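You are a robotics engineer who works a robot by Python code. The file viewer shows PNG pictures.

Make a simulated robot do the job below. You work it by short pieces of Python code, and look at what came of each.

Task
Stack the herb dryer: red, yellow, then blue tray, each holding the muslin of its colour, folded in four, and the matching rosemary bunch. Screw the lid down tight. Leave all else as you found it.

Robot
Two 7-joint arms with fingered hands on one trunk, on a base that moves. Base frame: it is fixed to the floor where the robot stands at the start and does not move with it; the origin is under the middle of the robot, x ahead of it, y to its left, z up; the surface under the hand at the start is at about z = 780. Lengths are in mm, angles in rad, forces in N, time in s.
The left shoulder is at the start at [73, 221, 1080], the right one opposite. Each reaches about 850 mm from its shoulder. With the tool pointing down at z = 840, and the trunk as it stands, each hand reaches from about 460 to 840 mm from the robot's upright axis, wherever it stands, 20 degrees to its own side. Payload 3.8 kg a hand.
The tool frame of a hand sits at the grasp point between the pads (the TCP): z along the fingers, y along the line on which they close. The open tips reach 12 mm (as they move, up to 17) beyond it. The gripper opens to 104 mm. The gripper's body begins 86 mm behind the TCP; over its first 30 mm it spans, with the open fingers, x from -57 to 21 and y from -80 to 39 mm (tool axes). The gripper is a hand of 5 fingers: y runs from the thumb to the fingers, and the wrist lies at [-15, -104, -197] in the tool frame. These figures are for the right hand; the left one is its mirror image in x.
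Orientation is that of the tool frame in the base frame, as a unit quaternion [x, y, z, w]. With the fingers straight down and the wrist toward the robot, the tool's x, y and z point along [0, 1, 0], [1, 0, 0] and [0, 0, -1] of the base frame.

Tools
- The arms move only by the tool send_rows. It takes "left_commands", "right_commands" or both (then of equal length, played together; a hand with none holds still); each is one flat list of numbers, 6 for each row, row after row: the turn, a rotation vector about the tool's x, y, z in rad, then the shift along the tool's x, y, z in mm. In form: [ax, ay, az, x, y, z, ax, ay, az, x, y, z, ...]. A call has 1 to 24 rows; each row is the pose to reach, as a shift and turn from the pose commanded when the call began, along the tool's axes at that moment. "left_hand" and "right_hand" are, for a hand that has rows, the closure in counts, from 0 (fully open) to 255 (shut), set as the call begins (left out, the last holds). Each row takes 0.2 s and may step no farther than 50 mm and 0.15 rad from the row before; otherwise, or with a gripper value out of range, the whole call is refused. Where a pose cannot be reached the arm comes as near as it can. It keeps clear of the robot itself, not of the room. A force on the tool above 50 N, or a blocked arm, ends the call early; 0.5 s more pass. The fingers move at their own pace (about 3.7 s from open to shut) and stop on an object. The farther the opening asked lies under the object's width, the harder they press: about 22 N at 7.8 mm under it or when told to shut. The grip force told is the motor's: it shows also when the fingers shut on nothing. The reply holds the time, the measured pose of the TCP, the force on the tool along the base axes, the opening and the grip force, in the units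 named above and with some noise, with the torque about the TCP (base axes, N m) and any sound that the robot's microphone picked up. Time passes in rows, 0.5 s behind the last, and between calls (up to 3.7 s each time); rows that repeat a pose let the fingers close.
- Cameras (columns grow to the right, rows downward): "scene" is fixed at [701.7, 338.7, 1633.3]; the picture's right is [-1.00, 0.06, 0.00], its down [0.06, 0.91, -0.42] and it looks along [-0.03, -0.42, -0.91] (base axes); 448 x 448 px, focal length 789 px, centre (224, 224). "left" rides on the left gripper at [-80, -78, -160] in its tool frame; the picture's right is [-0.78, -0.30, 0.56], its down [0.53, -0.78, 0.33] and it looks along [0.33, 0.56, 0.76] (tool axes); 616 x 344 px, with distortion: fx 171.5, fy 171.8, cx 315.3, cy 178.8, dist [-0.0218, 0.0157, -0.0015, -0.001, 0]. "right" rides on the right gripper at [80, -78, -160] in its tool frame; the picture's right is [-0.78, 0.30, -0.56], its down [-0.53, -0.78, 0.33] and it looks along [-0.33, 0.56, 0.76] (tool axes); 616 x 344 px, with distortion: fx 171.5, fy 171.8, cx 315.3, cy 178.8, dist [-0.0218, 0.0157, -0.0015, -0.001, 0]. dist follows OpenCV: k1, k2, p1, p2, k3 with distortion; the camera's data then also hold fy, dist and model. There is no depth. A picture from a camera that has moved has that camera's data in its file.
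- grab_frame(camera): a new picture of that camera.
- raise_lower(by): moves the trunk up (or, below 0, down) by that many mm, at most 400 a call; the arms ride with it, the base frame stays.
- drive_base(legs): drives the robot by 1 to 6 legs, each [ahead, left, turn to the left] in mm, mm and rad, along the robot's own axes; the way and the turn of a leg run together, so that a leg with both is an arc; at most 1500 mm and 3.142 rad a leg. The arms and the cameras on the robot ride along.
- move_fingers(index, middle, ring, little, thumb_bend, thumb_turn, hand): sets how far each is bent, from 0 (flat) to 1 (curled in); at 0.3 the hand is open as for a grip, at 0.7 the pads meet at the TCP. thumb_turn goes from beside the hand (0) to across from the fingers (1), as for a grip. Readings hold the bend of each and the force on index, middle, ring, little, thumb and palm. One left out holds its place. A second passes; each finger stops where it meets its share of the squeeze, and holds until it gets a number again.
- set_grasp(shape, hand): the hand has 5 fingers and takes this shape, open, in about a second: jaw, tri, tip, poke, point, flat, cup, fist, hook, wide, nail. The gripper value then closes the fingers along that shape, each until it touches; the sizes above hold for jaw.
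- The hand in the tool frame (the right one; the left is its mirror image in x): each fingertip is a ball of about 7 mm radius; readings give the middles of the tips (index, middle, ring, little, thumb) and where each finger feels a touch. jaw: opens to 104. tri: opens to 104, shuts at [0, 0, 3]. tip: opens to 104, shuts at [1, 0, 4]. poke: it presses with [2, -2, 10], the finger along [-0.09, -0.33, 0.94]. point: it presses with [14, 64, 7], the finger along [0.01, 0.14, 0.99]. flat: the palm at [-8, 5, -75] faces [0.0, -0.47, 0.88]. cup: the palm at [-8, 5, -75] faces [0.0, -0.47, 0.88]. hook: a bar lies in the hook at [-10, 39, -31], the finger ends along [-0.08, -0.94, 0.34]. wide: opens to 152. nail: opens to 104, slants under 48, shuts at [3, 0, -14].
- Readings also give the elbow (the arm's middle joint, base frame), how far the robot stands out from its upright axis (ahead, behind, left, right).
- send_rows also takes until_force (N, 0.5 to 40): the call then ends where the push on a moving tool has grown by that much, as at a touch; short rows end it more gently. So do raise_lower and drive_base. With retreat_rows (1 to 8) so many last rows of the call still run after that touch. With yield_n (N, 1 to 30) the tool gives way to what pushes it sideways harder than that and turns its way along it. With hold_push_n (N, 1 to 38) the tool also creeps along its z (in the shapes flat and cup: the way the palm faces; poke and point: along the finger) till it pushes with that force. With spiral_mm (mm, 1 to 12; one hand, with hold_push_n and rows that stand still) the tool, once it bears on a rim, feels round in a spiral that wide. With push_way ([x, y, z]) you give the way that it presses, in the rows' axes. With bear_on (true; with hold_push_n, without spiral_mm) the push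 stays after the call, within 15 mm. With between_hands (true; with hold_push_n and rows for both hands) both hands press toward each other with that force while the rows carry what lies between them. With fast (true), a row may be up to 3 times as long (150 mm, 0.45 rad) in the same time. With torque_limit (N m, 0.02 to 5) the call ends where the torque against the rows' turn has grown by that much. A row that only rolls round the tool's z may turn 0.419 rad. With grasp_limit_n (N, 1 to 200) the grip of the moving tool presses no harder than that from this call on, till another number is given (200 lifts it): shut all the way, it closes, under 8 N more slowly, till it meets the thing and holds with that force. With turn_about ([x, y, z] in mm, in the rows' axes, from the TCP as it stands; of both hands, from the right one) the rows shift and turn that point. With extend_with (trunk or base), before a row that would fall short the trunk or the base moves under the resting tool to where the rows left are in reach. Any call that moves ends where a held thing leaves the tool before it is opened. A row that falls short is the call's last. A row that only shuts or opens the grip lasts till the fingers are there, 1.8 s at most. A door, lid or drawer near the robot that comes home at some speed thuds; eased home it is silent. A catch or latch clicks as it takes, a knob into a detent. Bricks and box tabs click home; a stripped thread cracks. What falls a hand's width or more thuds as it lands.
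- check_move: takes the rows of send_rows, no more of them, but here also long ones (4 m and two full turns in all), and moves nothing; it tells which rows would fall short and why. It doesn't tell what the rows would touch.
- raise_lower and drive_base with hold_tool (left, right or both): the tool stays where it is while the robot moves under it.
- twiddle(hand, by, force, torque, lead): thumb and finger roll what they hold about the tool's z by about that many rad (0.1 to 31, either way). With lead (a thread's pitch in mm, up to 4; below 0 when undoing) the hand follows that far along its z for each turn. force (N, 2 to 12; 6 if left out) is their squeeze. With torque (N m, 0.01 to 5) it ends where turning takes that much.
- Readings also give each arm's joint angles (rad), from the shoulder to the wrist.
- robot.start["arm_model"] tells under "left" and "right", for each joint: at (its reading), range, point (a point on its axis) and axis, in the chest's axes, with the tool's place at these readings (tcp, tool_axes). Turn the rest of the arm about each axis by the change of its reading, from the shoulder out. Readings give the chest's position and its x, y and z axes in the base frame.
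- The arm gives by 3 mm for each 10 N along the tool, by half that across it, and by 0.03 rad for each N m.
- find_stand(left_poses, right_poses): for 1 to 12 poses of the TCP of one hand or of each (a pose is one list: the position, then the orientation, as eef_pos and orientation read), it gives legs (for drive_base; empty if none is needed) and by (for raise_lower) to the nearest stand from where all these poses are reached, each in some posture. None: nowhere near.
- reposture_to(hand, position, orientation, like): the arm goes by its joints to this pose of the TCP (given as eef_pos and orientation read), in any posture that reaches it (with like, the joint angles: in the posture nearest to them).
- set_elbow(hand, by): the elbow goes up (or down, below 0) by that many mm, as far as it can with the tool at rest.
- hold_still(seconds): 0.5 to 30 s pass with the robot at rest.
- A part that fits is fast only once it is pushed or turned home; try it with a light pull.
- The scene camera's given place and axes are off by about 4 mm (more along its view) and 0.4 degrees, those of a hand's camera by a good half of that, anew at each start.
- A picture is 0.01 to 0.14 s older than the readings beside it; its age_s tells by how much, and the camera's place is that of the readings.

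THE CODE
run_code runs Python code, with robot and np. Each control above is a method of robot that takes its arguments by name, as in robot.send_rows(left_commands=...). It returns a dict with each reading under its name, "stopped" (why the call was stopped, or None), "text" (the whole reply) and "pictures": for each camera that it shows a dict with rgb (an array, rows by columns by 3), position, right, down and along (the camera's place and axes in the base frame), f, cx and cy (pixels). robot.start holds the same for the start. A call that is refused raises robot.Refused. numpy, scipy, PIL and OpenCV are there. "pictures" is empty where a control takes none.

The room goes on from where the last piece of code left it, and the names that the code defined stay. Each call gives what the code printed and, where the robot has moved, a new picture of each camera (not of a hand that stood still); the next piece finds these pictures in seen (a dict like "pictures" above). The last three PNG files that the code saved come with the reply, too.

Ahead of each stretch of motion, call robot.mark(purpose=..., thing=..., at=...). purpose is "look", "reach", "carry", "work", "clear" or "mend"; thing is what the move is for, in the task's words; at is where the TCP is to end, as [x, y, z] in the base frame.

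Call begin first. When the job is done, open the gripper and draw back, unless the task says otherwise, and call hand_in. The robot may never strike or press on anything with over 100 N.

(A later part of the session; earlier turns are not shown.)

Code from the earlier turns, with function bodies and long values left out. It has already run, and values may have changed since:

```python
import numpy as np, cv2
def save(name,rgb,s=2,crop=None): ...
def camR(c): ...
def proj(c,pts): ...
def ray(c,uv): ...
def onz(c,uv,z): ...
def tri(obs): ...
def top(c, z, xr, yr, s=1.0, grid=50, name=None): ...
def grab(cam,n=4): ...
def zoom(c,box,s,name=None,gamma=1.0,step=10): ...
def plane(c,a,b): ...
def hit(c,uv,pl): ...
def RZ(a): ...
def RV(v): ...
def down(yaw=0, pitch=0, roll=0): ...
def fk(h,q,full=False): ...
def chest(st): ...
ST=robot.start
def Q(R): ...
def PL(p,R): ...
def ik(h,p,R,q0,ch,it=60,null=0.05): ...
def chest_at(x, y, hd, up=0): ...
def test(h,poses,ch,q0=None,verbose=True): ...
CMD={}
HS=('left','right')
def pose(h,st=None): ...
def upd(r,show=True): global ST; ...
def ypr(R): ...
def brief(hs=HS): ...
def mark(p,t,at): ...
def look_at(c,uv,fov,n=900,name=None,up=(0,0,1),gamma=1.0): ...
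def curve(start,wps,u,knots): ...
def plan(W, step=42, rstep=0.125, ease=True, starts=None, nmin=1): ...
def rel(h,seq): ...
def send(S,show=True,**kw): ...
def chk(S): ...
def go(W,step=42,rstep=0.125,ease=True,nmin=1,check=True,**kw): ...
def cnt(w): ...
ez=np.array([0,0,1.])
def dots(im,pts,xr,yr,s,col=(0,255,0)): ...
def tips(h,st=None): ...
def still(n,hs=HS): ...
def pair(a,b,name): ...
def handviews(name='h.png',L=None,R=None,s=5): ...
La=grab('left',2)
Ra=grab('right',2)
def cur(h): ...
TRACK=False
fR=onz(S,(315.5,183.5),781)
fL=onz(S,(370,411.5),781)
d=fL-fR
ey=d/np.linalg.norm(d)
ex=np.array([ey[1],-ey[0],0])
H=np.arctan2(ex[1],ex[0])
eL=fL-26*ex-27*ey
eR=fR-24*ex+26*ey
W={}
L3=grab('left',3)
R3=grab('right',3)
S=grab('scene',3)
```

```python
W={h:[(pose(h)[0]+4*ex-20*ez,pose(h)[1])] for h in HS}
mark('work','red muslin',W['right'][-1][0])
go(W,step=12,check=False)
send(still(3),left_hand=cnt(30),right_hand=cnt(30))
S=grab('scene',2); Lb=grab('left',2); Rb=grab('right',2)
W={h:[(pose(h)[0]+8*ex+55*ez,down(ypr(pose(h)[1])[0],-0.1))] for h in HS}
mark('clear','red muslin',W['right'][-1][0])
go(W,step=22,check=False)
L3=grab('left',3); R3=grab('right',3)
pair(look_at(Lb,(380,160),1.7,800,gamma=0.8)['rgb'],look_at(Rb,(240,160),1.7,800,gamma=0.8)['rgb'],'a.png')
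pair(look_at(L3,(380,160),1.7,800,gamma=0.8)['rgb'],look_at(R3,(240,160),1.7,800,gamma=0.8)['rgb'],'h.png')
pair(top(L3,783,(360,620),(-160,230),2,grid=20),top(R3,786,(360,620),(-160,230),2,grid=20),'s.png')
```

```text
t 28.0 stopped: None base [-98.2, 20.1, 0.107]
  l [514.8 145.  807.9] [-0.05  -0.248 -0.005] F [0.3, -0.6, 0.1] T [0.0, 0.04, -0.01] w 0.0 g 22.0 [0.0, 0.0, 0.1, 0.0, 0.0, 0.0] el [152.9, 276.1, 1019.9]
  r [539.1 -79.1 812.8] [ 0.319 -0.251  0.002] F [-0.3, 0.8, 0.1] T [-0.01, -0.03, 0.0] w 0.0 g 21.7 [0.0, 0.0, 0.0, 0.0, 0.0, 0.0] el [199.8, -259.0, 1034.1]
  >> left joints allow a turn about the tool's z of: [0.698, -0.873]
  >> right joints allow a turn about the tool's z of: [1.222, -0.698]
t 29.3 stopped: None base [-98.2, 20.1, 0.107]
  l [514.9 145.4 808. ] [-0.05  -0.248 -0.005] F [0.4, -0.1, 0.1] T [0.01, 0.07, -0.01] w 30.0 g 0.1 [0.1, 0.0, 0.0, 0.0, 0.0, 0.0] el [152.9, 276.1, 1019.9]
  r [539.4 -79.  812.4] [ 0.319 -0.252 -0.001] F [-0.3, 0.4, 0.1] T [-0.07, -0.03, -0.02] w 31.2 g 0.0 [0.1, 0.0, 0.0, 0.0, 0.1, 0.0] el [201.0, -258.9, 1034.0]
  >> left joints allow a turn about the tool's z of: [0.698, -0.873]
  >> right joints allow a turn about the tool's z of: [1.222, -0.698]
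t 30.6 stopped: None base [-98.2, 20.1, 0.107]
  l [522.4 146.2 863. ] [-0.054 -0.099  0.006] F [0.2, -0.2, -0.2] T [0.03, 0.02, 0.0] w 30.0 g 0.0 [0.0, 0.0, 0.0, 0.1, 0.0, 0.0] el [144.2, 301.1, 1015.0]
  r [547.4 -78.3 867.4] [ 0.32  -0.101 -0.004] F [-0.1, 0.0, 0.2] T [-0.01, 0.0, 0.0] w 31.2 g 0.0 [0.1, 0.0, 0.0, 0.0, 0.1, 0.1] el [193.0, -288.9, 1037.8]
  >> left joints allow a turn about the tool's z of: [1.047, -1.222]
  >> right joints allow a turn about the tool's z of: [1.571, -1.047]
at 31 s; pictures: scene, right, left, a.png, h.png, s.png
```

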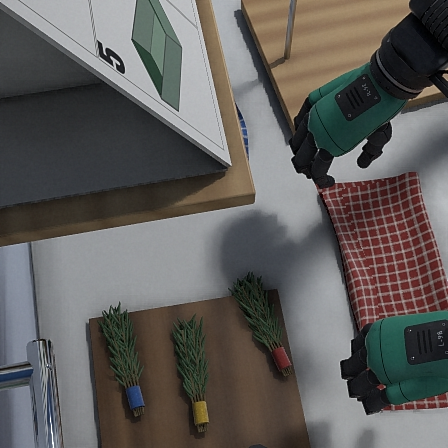

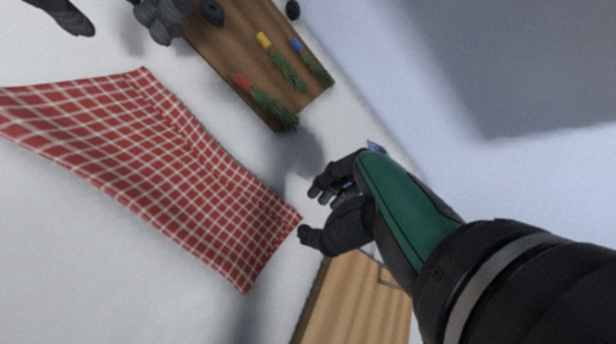

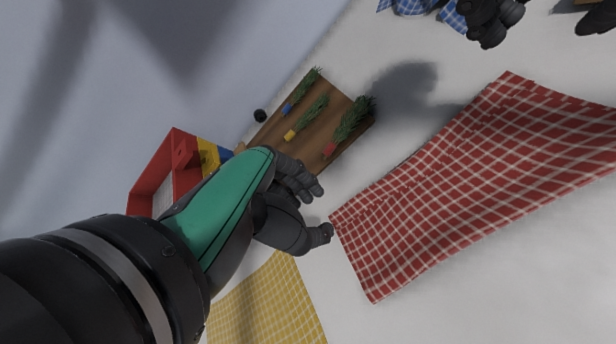

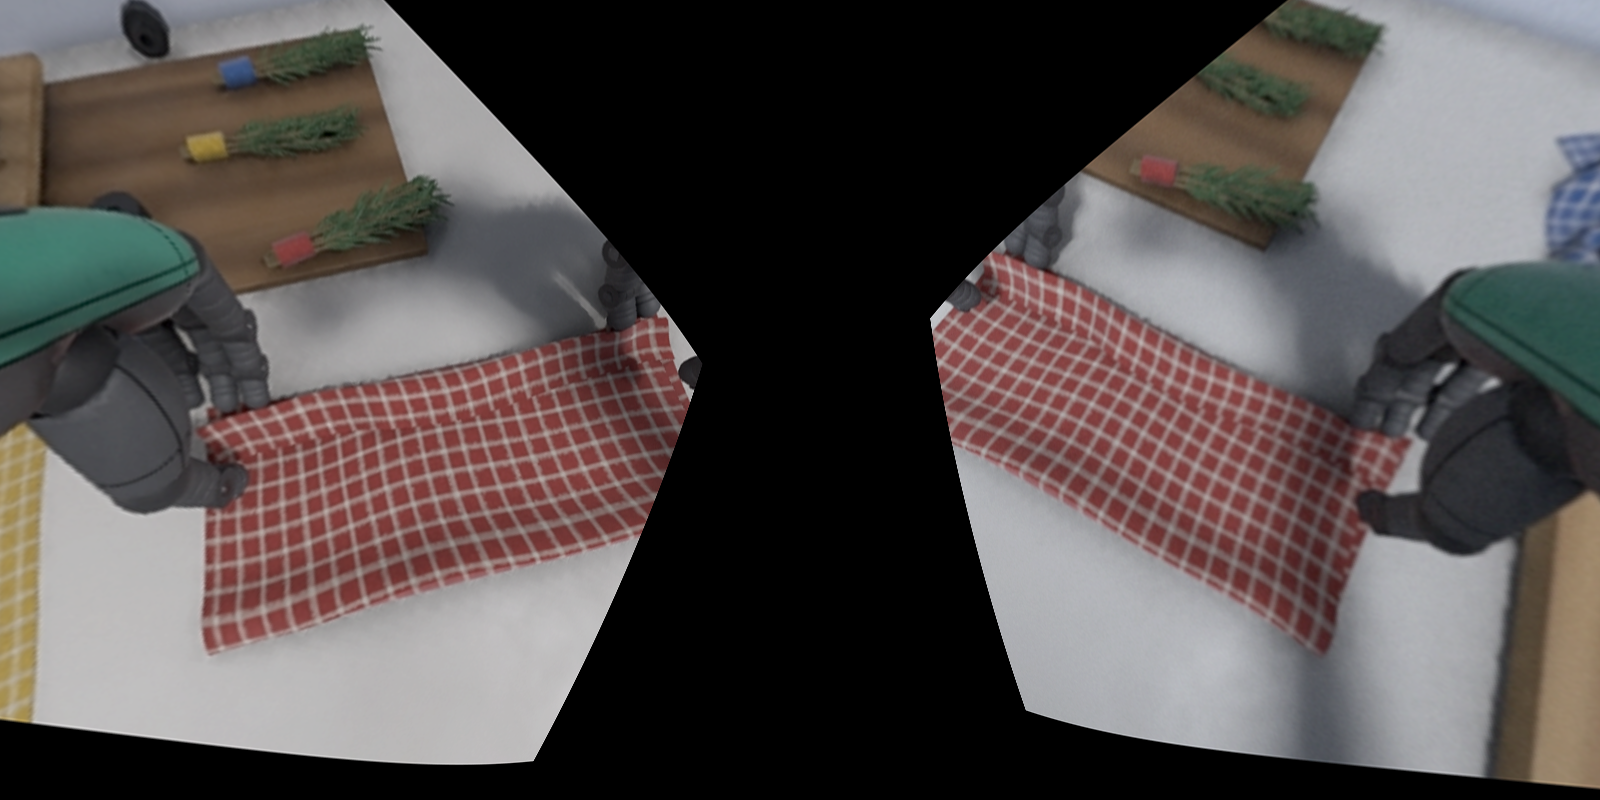

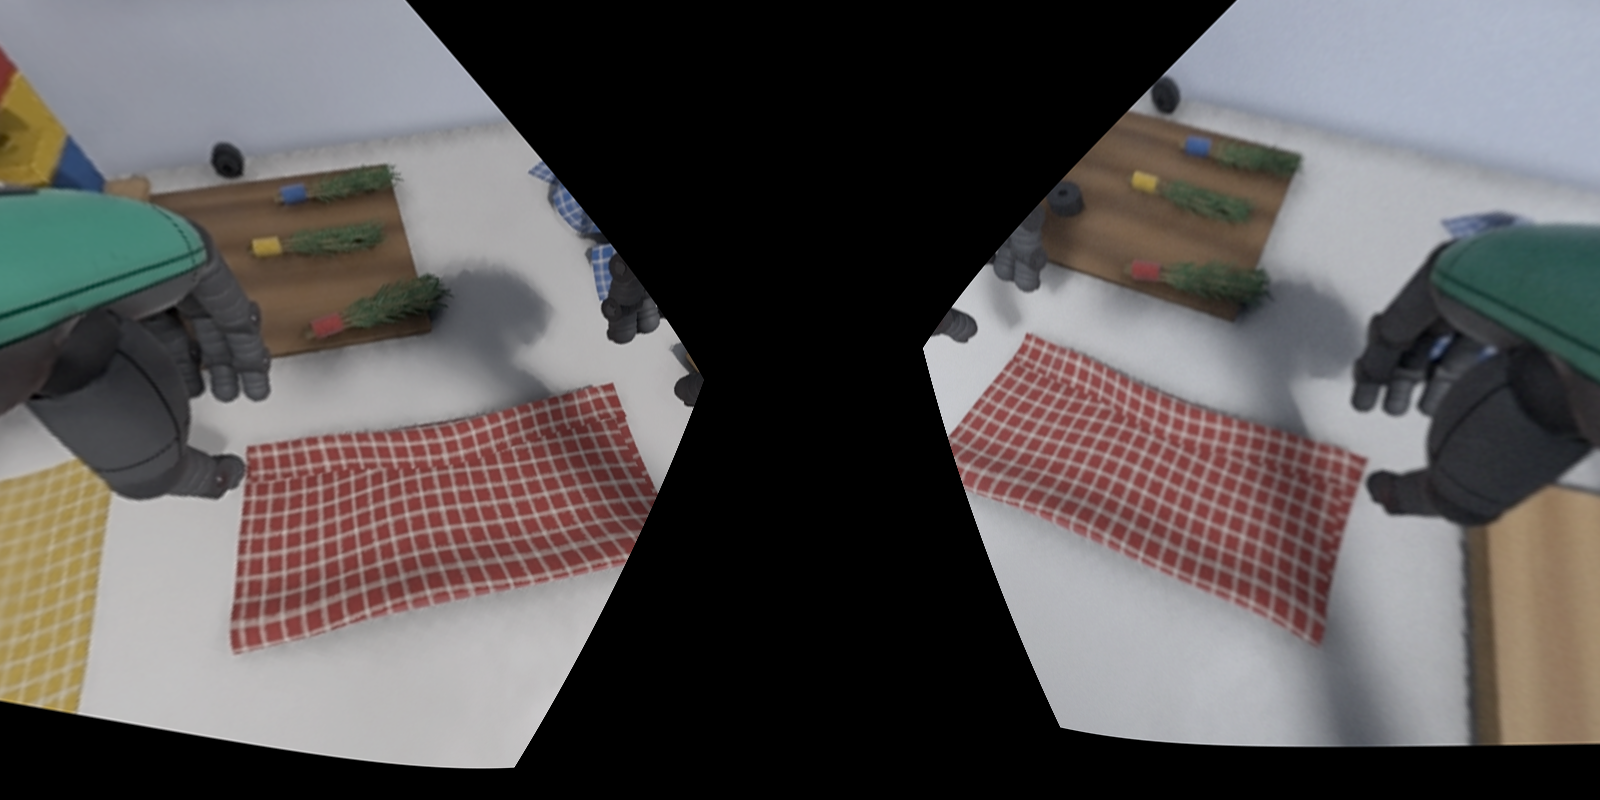

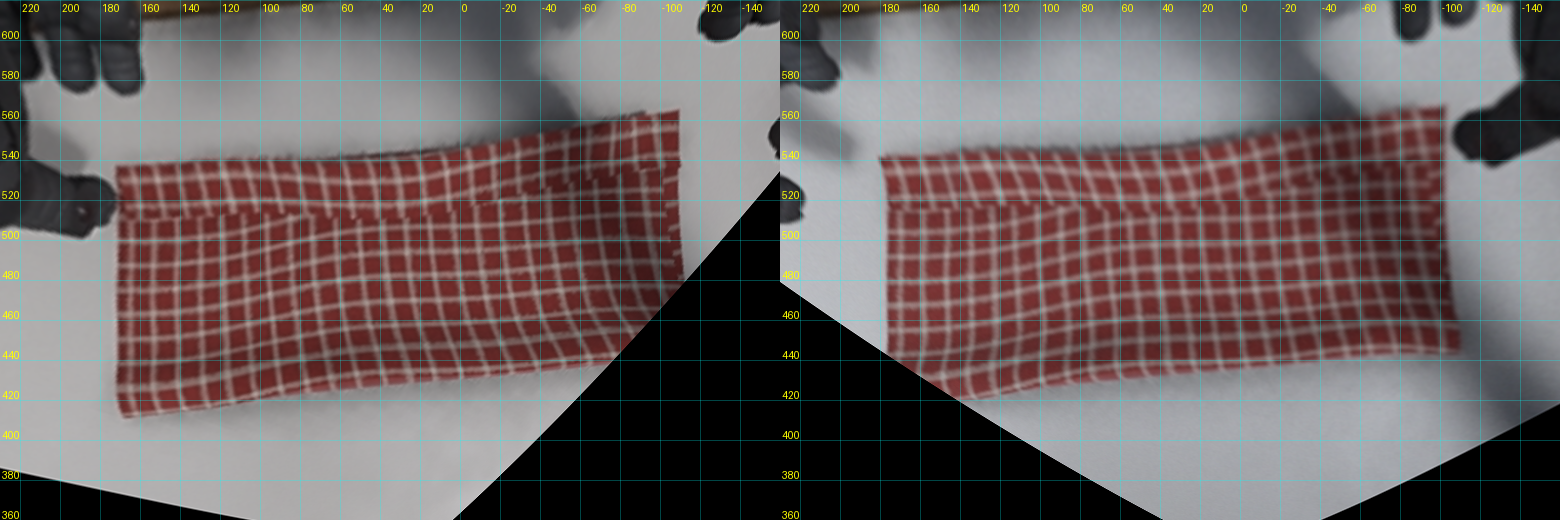

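```python
L3=grab('left',6); R3=grab('right',6); S=grab('scene',4)
zoom(L3,(310,180,450,315),9,'l.png',0.8)
zoom(S,(300,160,448,340),7,'s.png',0.8)
zoom(R3,(0,50,320,310),4.5,'r.png',0.8,20)
```

```text
at 31 s; pictures: l.png, s.png, r.png
```

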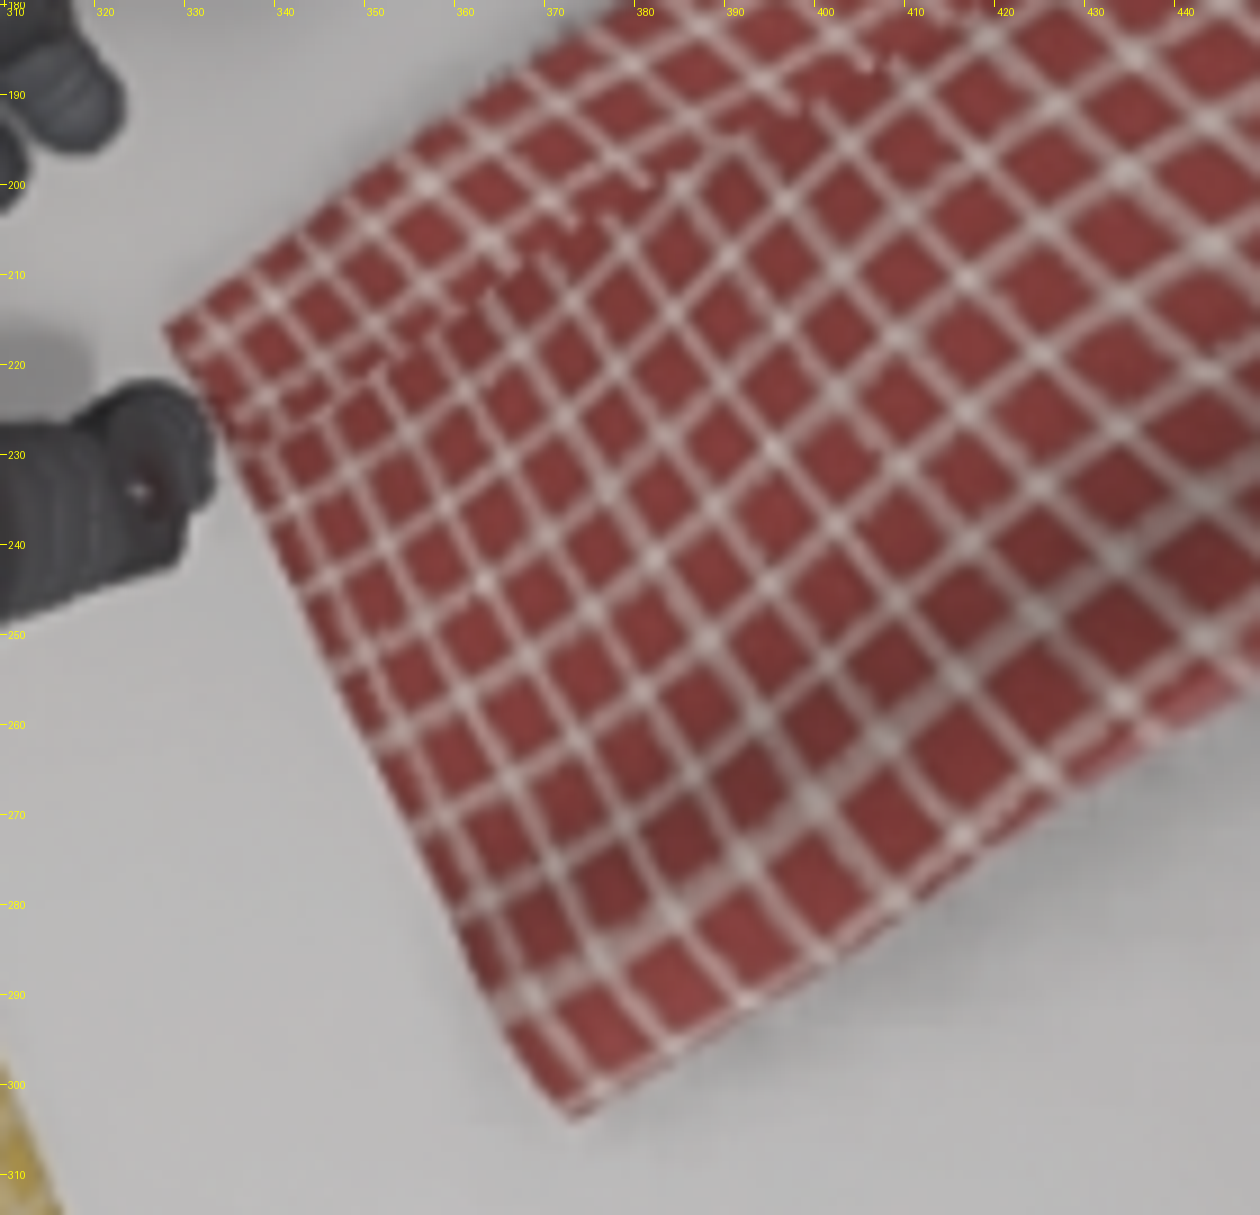

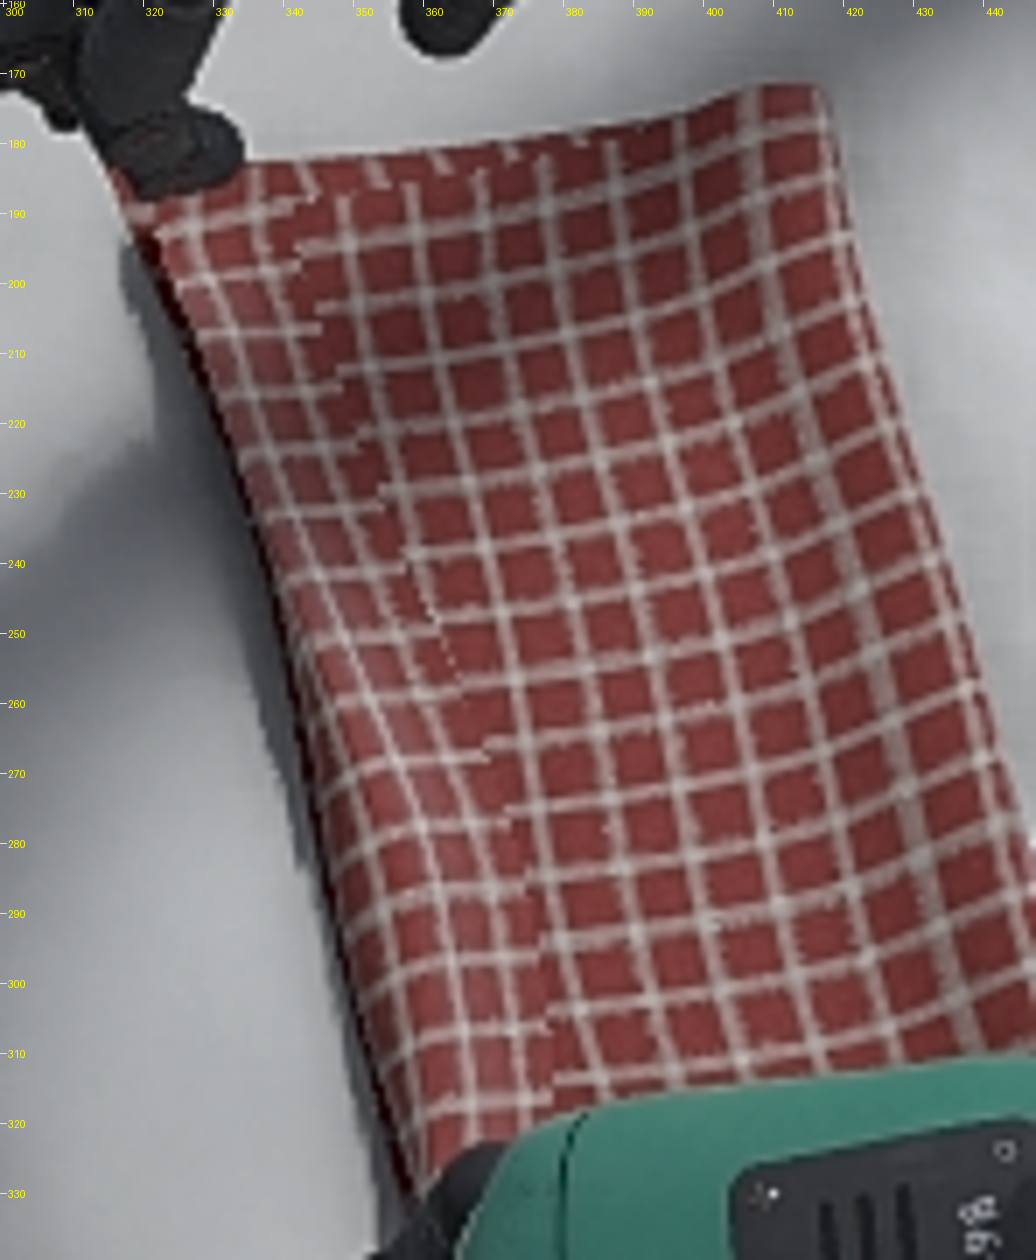

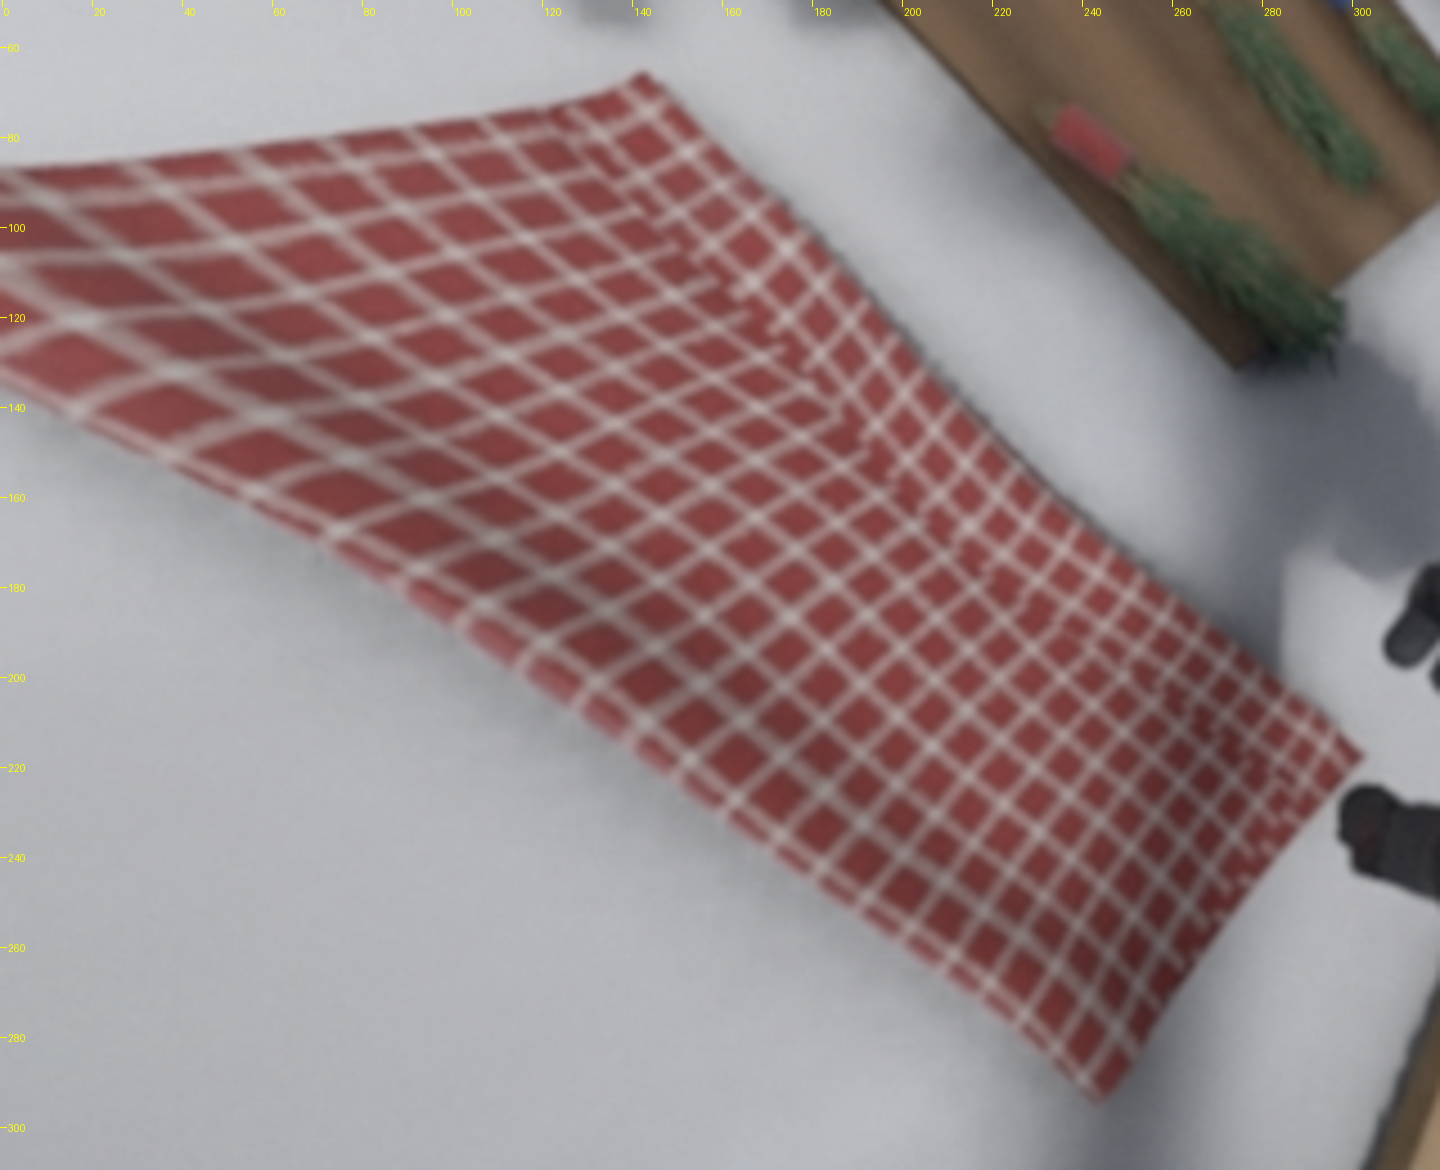

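```python
H=0.105
def axes(H): return np.array([np.cos(H),np.sin(H),0]),np.array([-np.sin(H),np.cos(H),0])
ex,ey=axes(H)
kL=onz(L3,(373,304),787); kR=onz(R3,(244,295),792); print(kL,kR)
pL=kL+12*ex-24*ey; pR=kR+11*ex+25*ey; pL[2]=800; pR[2]=805
W={'left':[(pL+ez*22+ex*10,down(H-0.12,-0.012)),(pL,down(H-0.12,-0.012))],'right':[(pR+ez*22+ex*10,down(H+0.12)),(pR,down(H+0.12))]}
mark('mend','red muslin',pR)
go(W,step=26)
send(still(6),hold_push_n=6)
La=grab('left',2); Ra=grab('right',2); handviews('a.png',La,Ra)
```

```text
[412.02340131 166.55498225 787.        ] [ 444.07028079 -107.58909686  792.        ]
check: every row is in reach
t 32.4 stopped: None base [-98.2, 20.1, 0.107]
  l [426.1 143.6 800.4] [-0.014 -0.014 -0.006] F [0.2, 0.1, 0.2] T [-0.01, 0.05, -0.01] w 30.0 g 0.0 [0.0, 0.0, 0.0, 0.1, 0.1, 0.0] el [55.0, 344.9, 953.1]
  r [451.6 -80.9 804.8] [0.228 0.001 0.006] F [-0.3, 0.0, 0.4] T [0.0, -0.01, 0.0] w 31.2 g 0.1 [0.0, 0.0, 0.0, 0.0, 0.0, 0.1] el [116.1, -348.0, 994.0]
  >> left joints allow a turn about the tool's z of: [2.094, -2.094]
  >> right joints allow a turn about the tool's z of: [1.571, -2.269]
t 33.8 stopped: None base [-98.2, 20.1, 0.107]
  l [427.4 143.7 790.6] [-0.014 -0.007 -0.004] F [0.4, 0.6, 6.0] T [0.0, -0.09, 0.01] w 30.2 g 0.1 [0.0, 0.0, 0.0, 0.0, 0.1, 0.0] el [53.0, 343.0, 951.2]
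  r [452.2 -80.7 796.2] [0.228 0.008 0.003] F [0.7, -0.1, 5.1] T [-0.01, -0.15, 0.0] w 31.4 g 0.1 [0.0, 0.0, 0.1, 0.0, 0.1, 0.0] el [114.1, -346.2, 991.0]
  >> left joints allow a turn about the tool's z of: [2.094, -2.094]
  >> right joints allow a turn about the tool's z of: [2.443, -2.269]
at 34 s; pictures: scene, right, left, a.png
```

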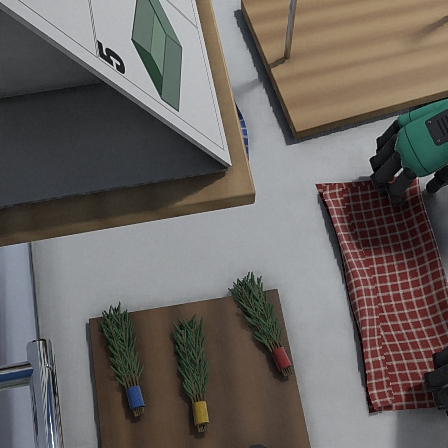

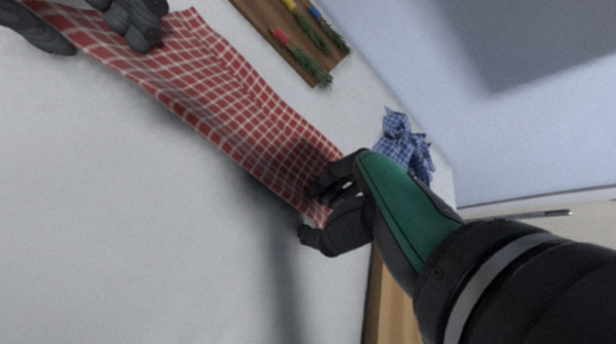

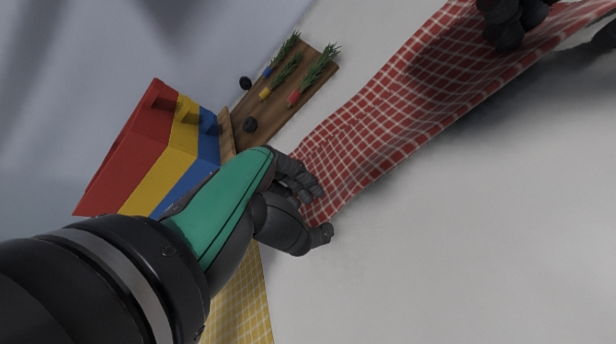

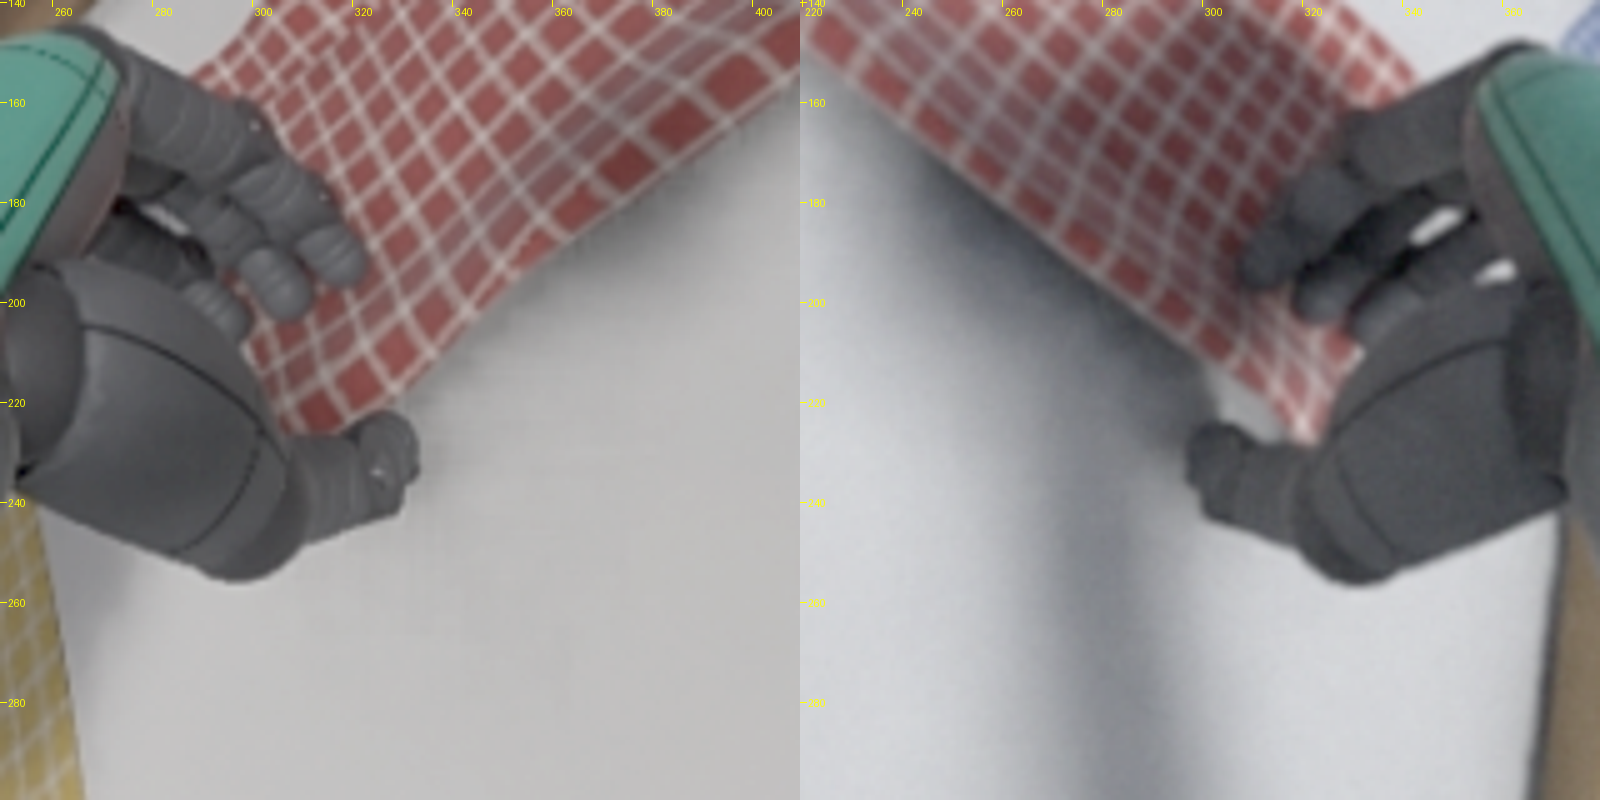

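```python
send(still(5),hold_push_n=6,left_hand=255,right_hand=255)
print(ST['left_fingertips'],ST['right_fingertips'])
La=grab('left',2); Ra=grab('right',2); Sa=grab('scene',1)
W={h:[(pose(h)[0]+8*ex+50*ez,pose(h)[1]),(pose(h)[0]+45*ex+112*ez,pose(h)[1]),(pose(h)[0]+95*ex+158*ez,pose(h)[1])] for h in HS}
mark('mend','red muslin',W['right'][-1][0])
go(W,step=24)
L3=grab('left',3); R3=grab('right',3)
handviews('a.png',La,Ra)
pair(look_at(L3,(380,200),1.7,800,gamma=0.8)['rgb'],look_at(R3,(240,200),1.7,800,gamma=0.8)['rgb'],'h.png')
```

```text
t 36.8 stopped: None base [-98.2, 20.1, 0.107]
  l [426.5 142.7 790.6] [-0.016 -0.007 -0.01 ] F [0.8, -1.1, 5.1] T [-0.04, 0.04, 0.0] w 0.0 g 21.9 [0.0, 0.1, 0.1, 0.0, 0.1, 0.0] el [53.0, 343.0, 951.2]
  r [451.7 -80.5 795.8] [0.228 0.006 0.005] F [-0.8, 0.1, 7.3] T [0.0, -0.03, -0.02] w 0.0 g 22.1 [0.0, 0.0, 0.1, 0.0, 0.4, 0.1] el [114.1, -346.2, 991.0]
  >> left joints allow a turn about the tool's z of: [2.094, -2.094]
  >> right joints allow a turn about the tool's z of: [2.443, -2.269]
[[-6.1, 2.8, 3.7], [12.0, -1.3, 2.5], [28.0, -1.0, 0.7], [42.5, 1.5, -12.3], [1.9, 0.0, 2.0]] [[7.0, 2.9, 3.5], [-10.1, 4.3, 2.7], [-27.1, 0.9, 0.1], [-42.5, 1.5, -11.3], [-1.0, -6.9, 2.5]]
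check: every row is in reach
t 39.1 stopped: None base [-98.2, 20.1, 0.107]
  l [521.8 153.2 944.5] [-0.014 -0.014 -0.003] F [0.0, 0.3, 0.0] T [-0.03, -0.01, -0.03] w 0.0 g 2.9 [0.0, 0.0, 0.0, 0.0, 0.0, 0.1] el [146.9, 311.1, 1024.1]
  r [547.5 -71.7 949.4] [0.223 0.002 0.004] F [-0.5, -0.8, -0.1] T [0.1, -0.08, 0.03] w 0.0 g 21.9 [0.1, 0.1, 0.0, 0.0, 0.0, 0.0] el [196.2, -295.9, 1047.1]
  >> left joints allow a turn about the tool's z of: [1.396, -1.396]
  >> right joints allow a turn about the tool's z of: [1.745, -1.396]
at 41 s; pictures: scene, right, left, a.png, h.png
```

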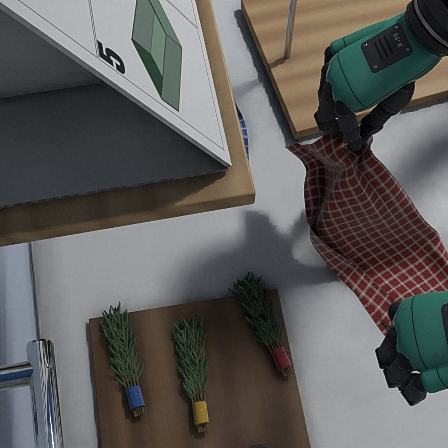

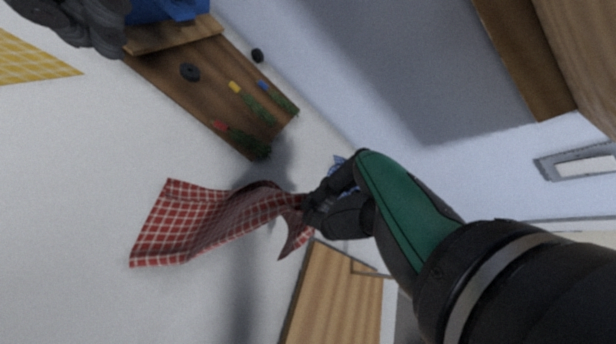

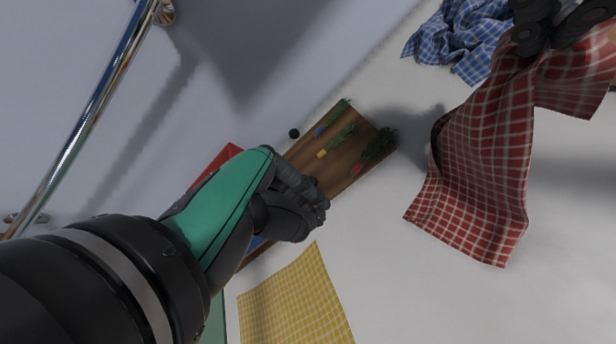

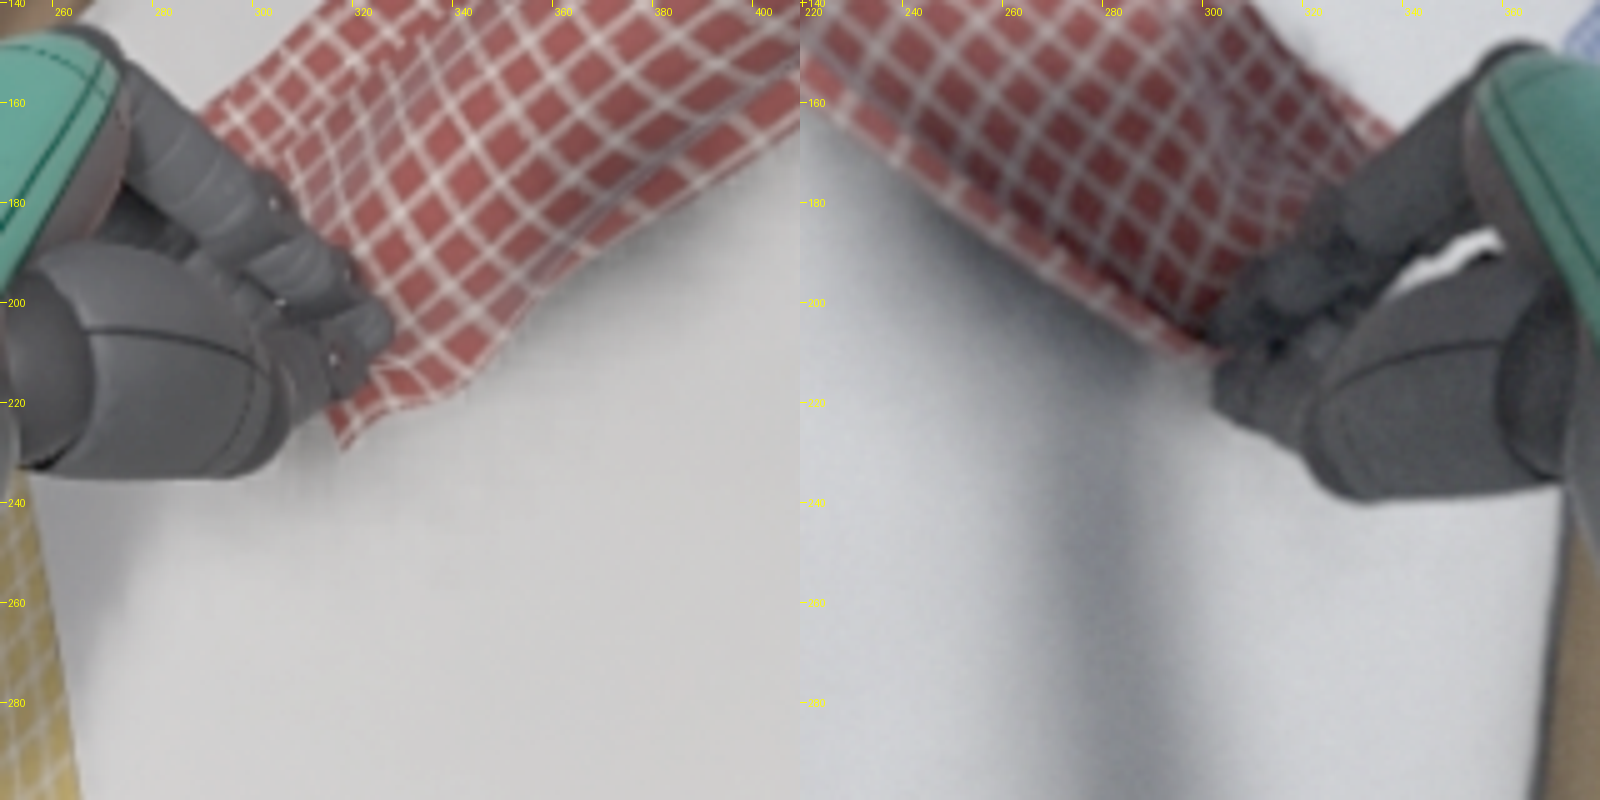

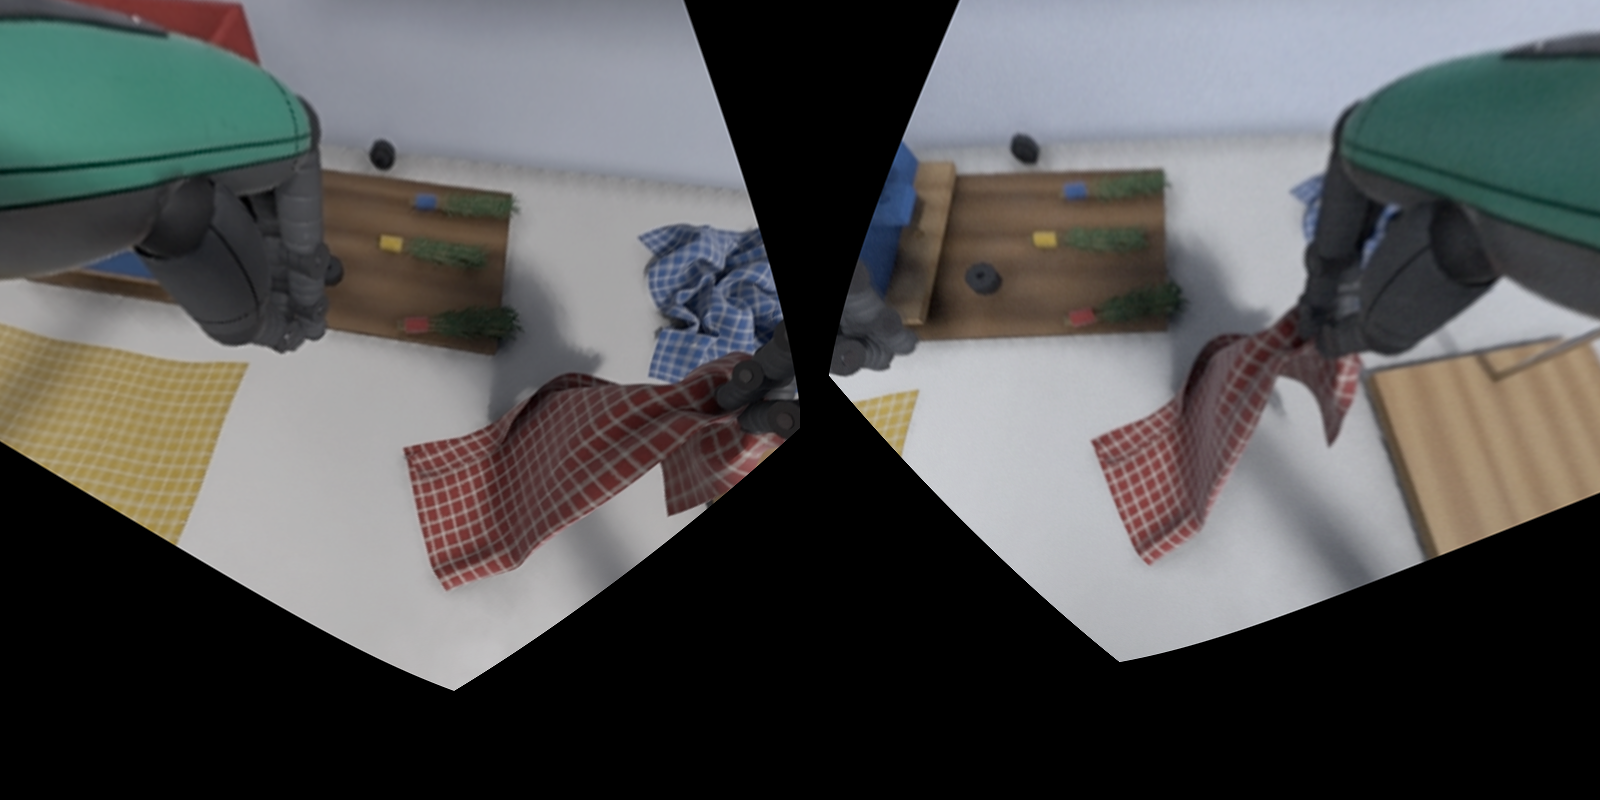

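```python
L3=grab('left',4); R3=grab('right',4)
pair(top(L3,783,(340,620),(-160,200),2.2,grid=20),top(R3,786,(340,620),(-160,200),2.2,grid=20),'s.png')
zoom(L3,(390,20,616,290),4.5,'l.png',0.7,20)
zoom(R3,(110,150,340,290),6,'r.png',0.7,20)
print(tri([(L3,(505,267.5)),(R3,(129.5,266))]),tri([(L3,(402.5,217.5)),(R3,(169,178))]))
```

```text
(array([410.2,  26.2, 816.4]), array([3., 3.])) (array([505.4,  87.1, 801.6]), array([3.1, 3.1]))
at 41 s; pictures: s.png, l.png, r.png
```

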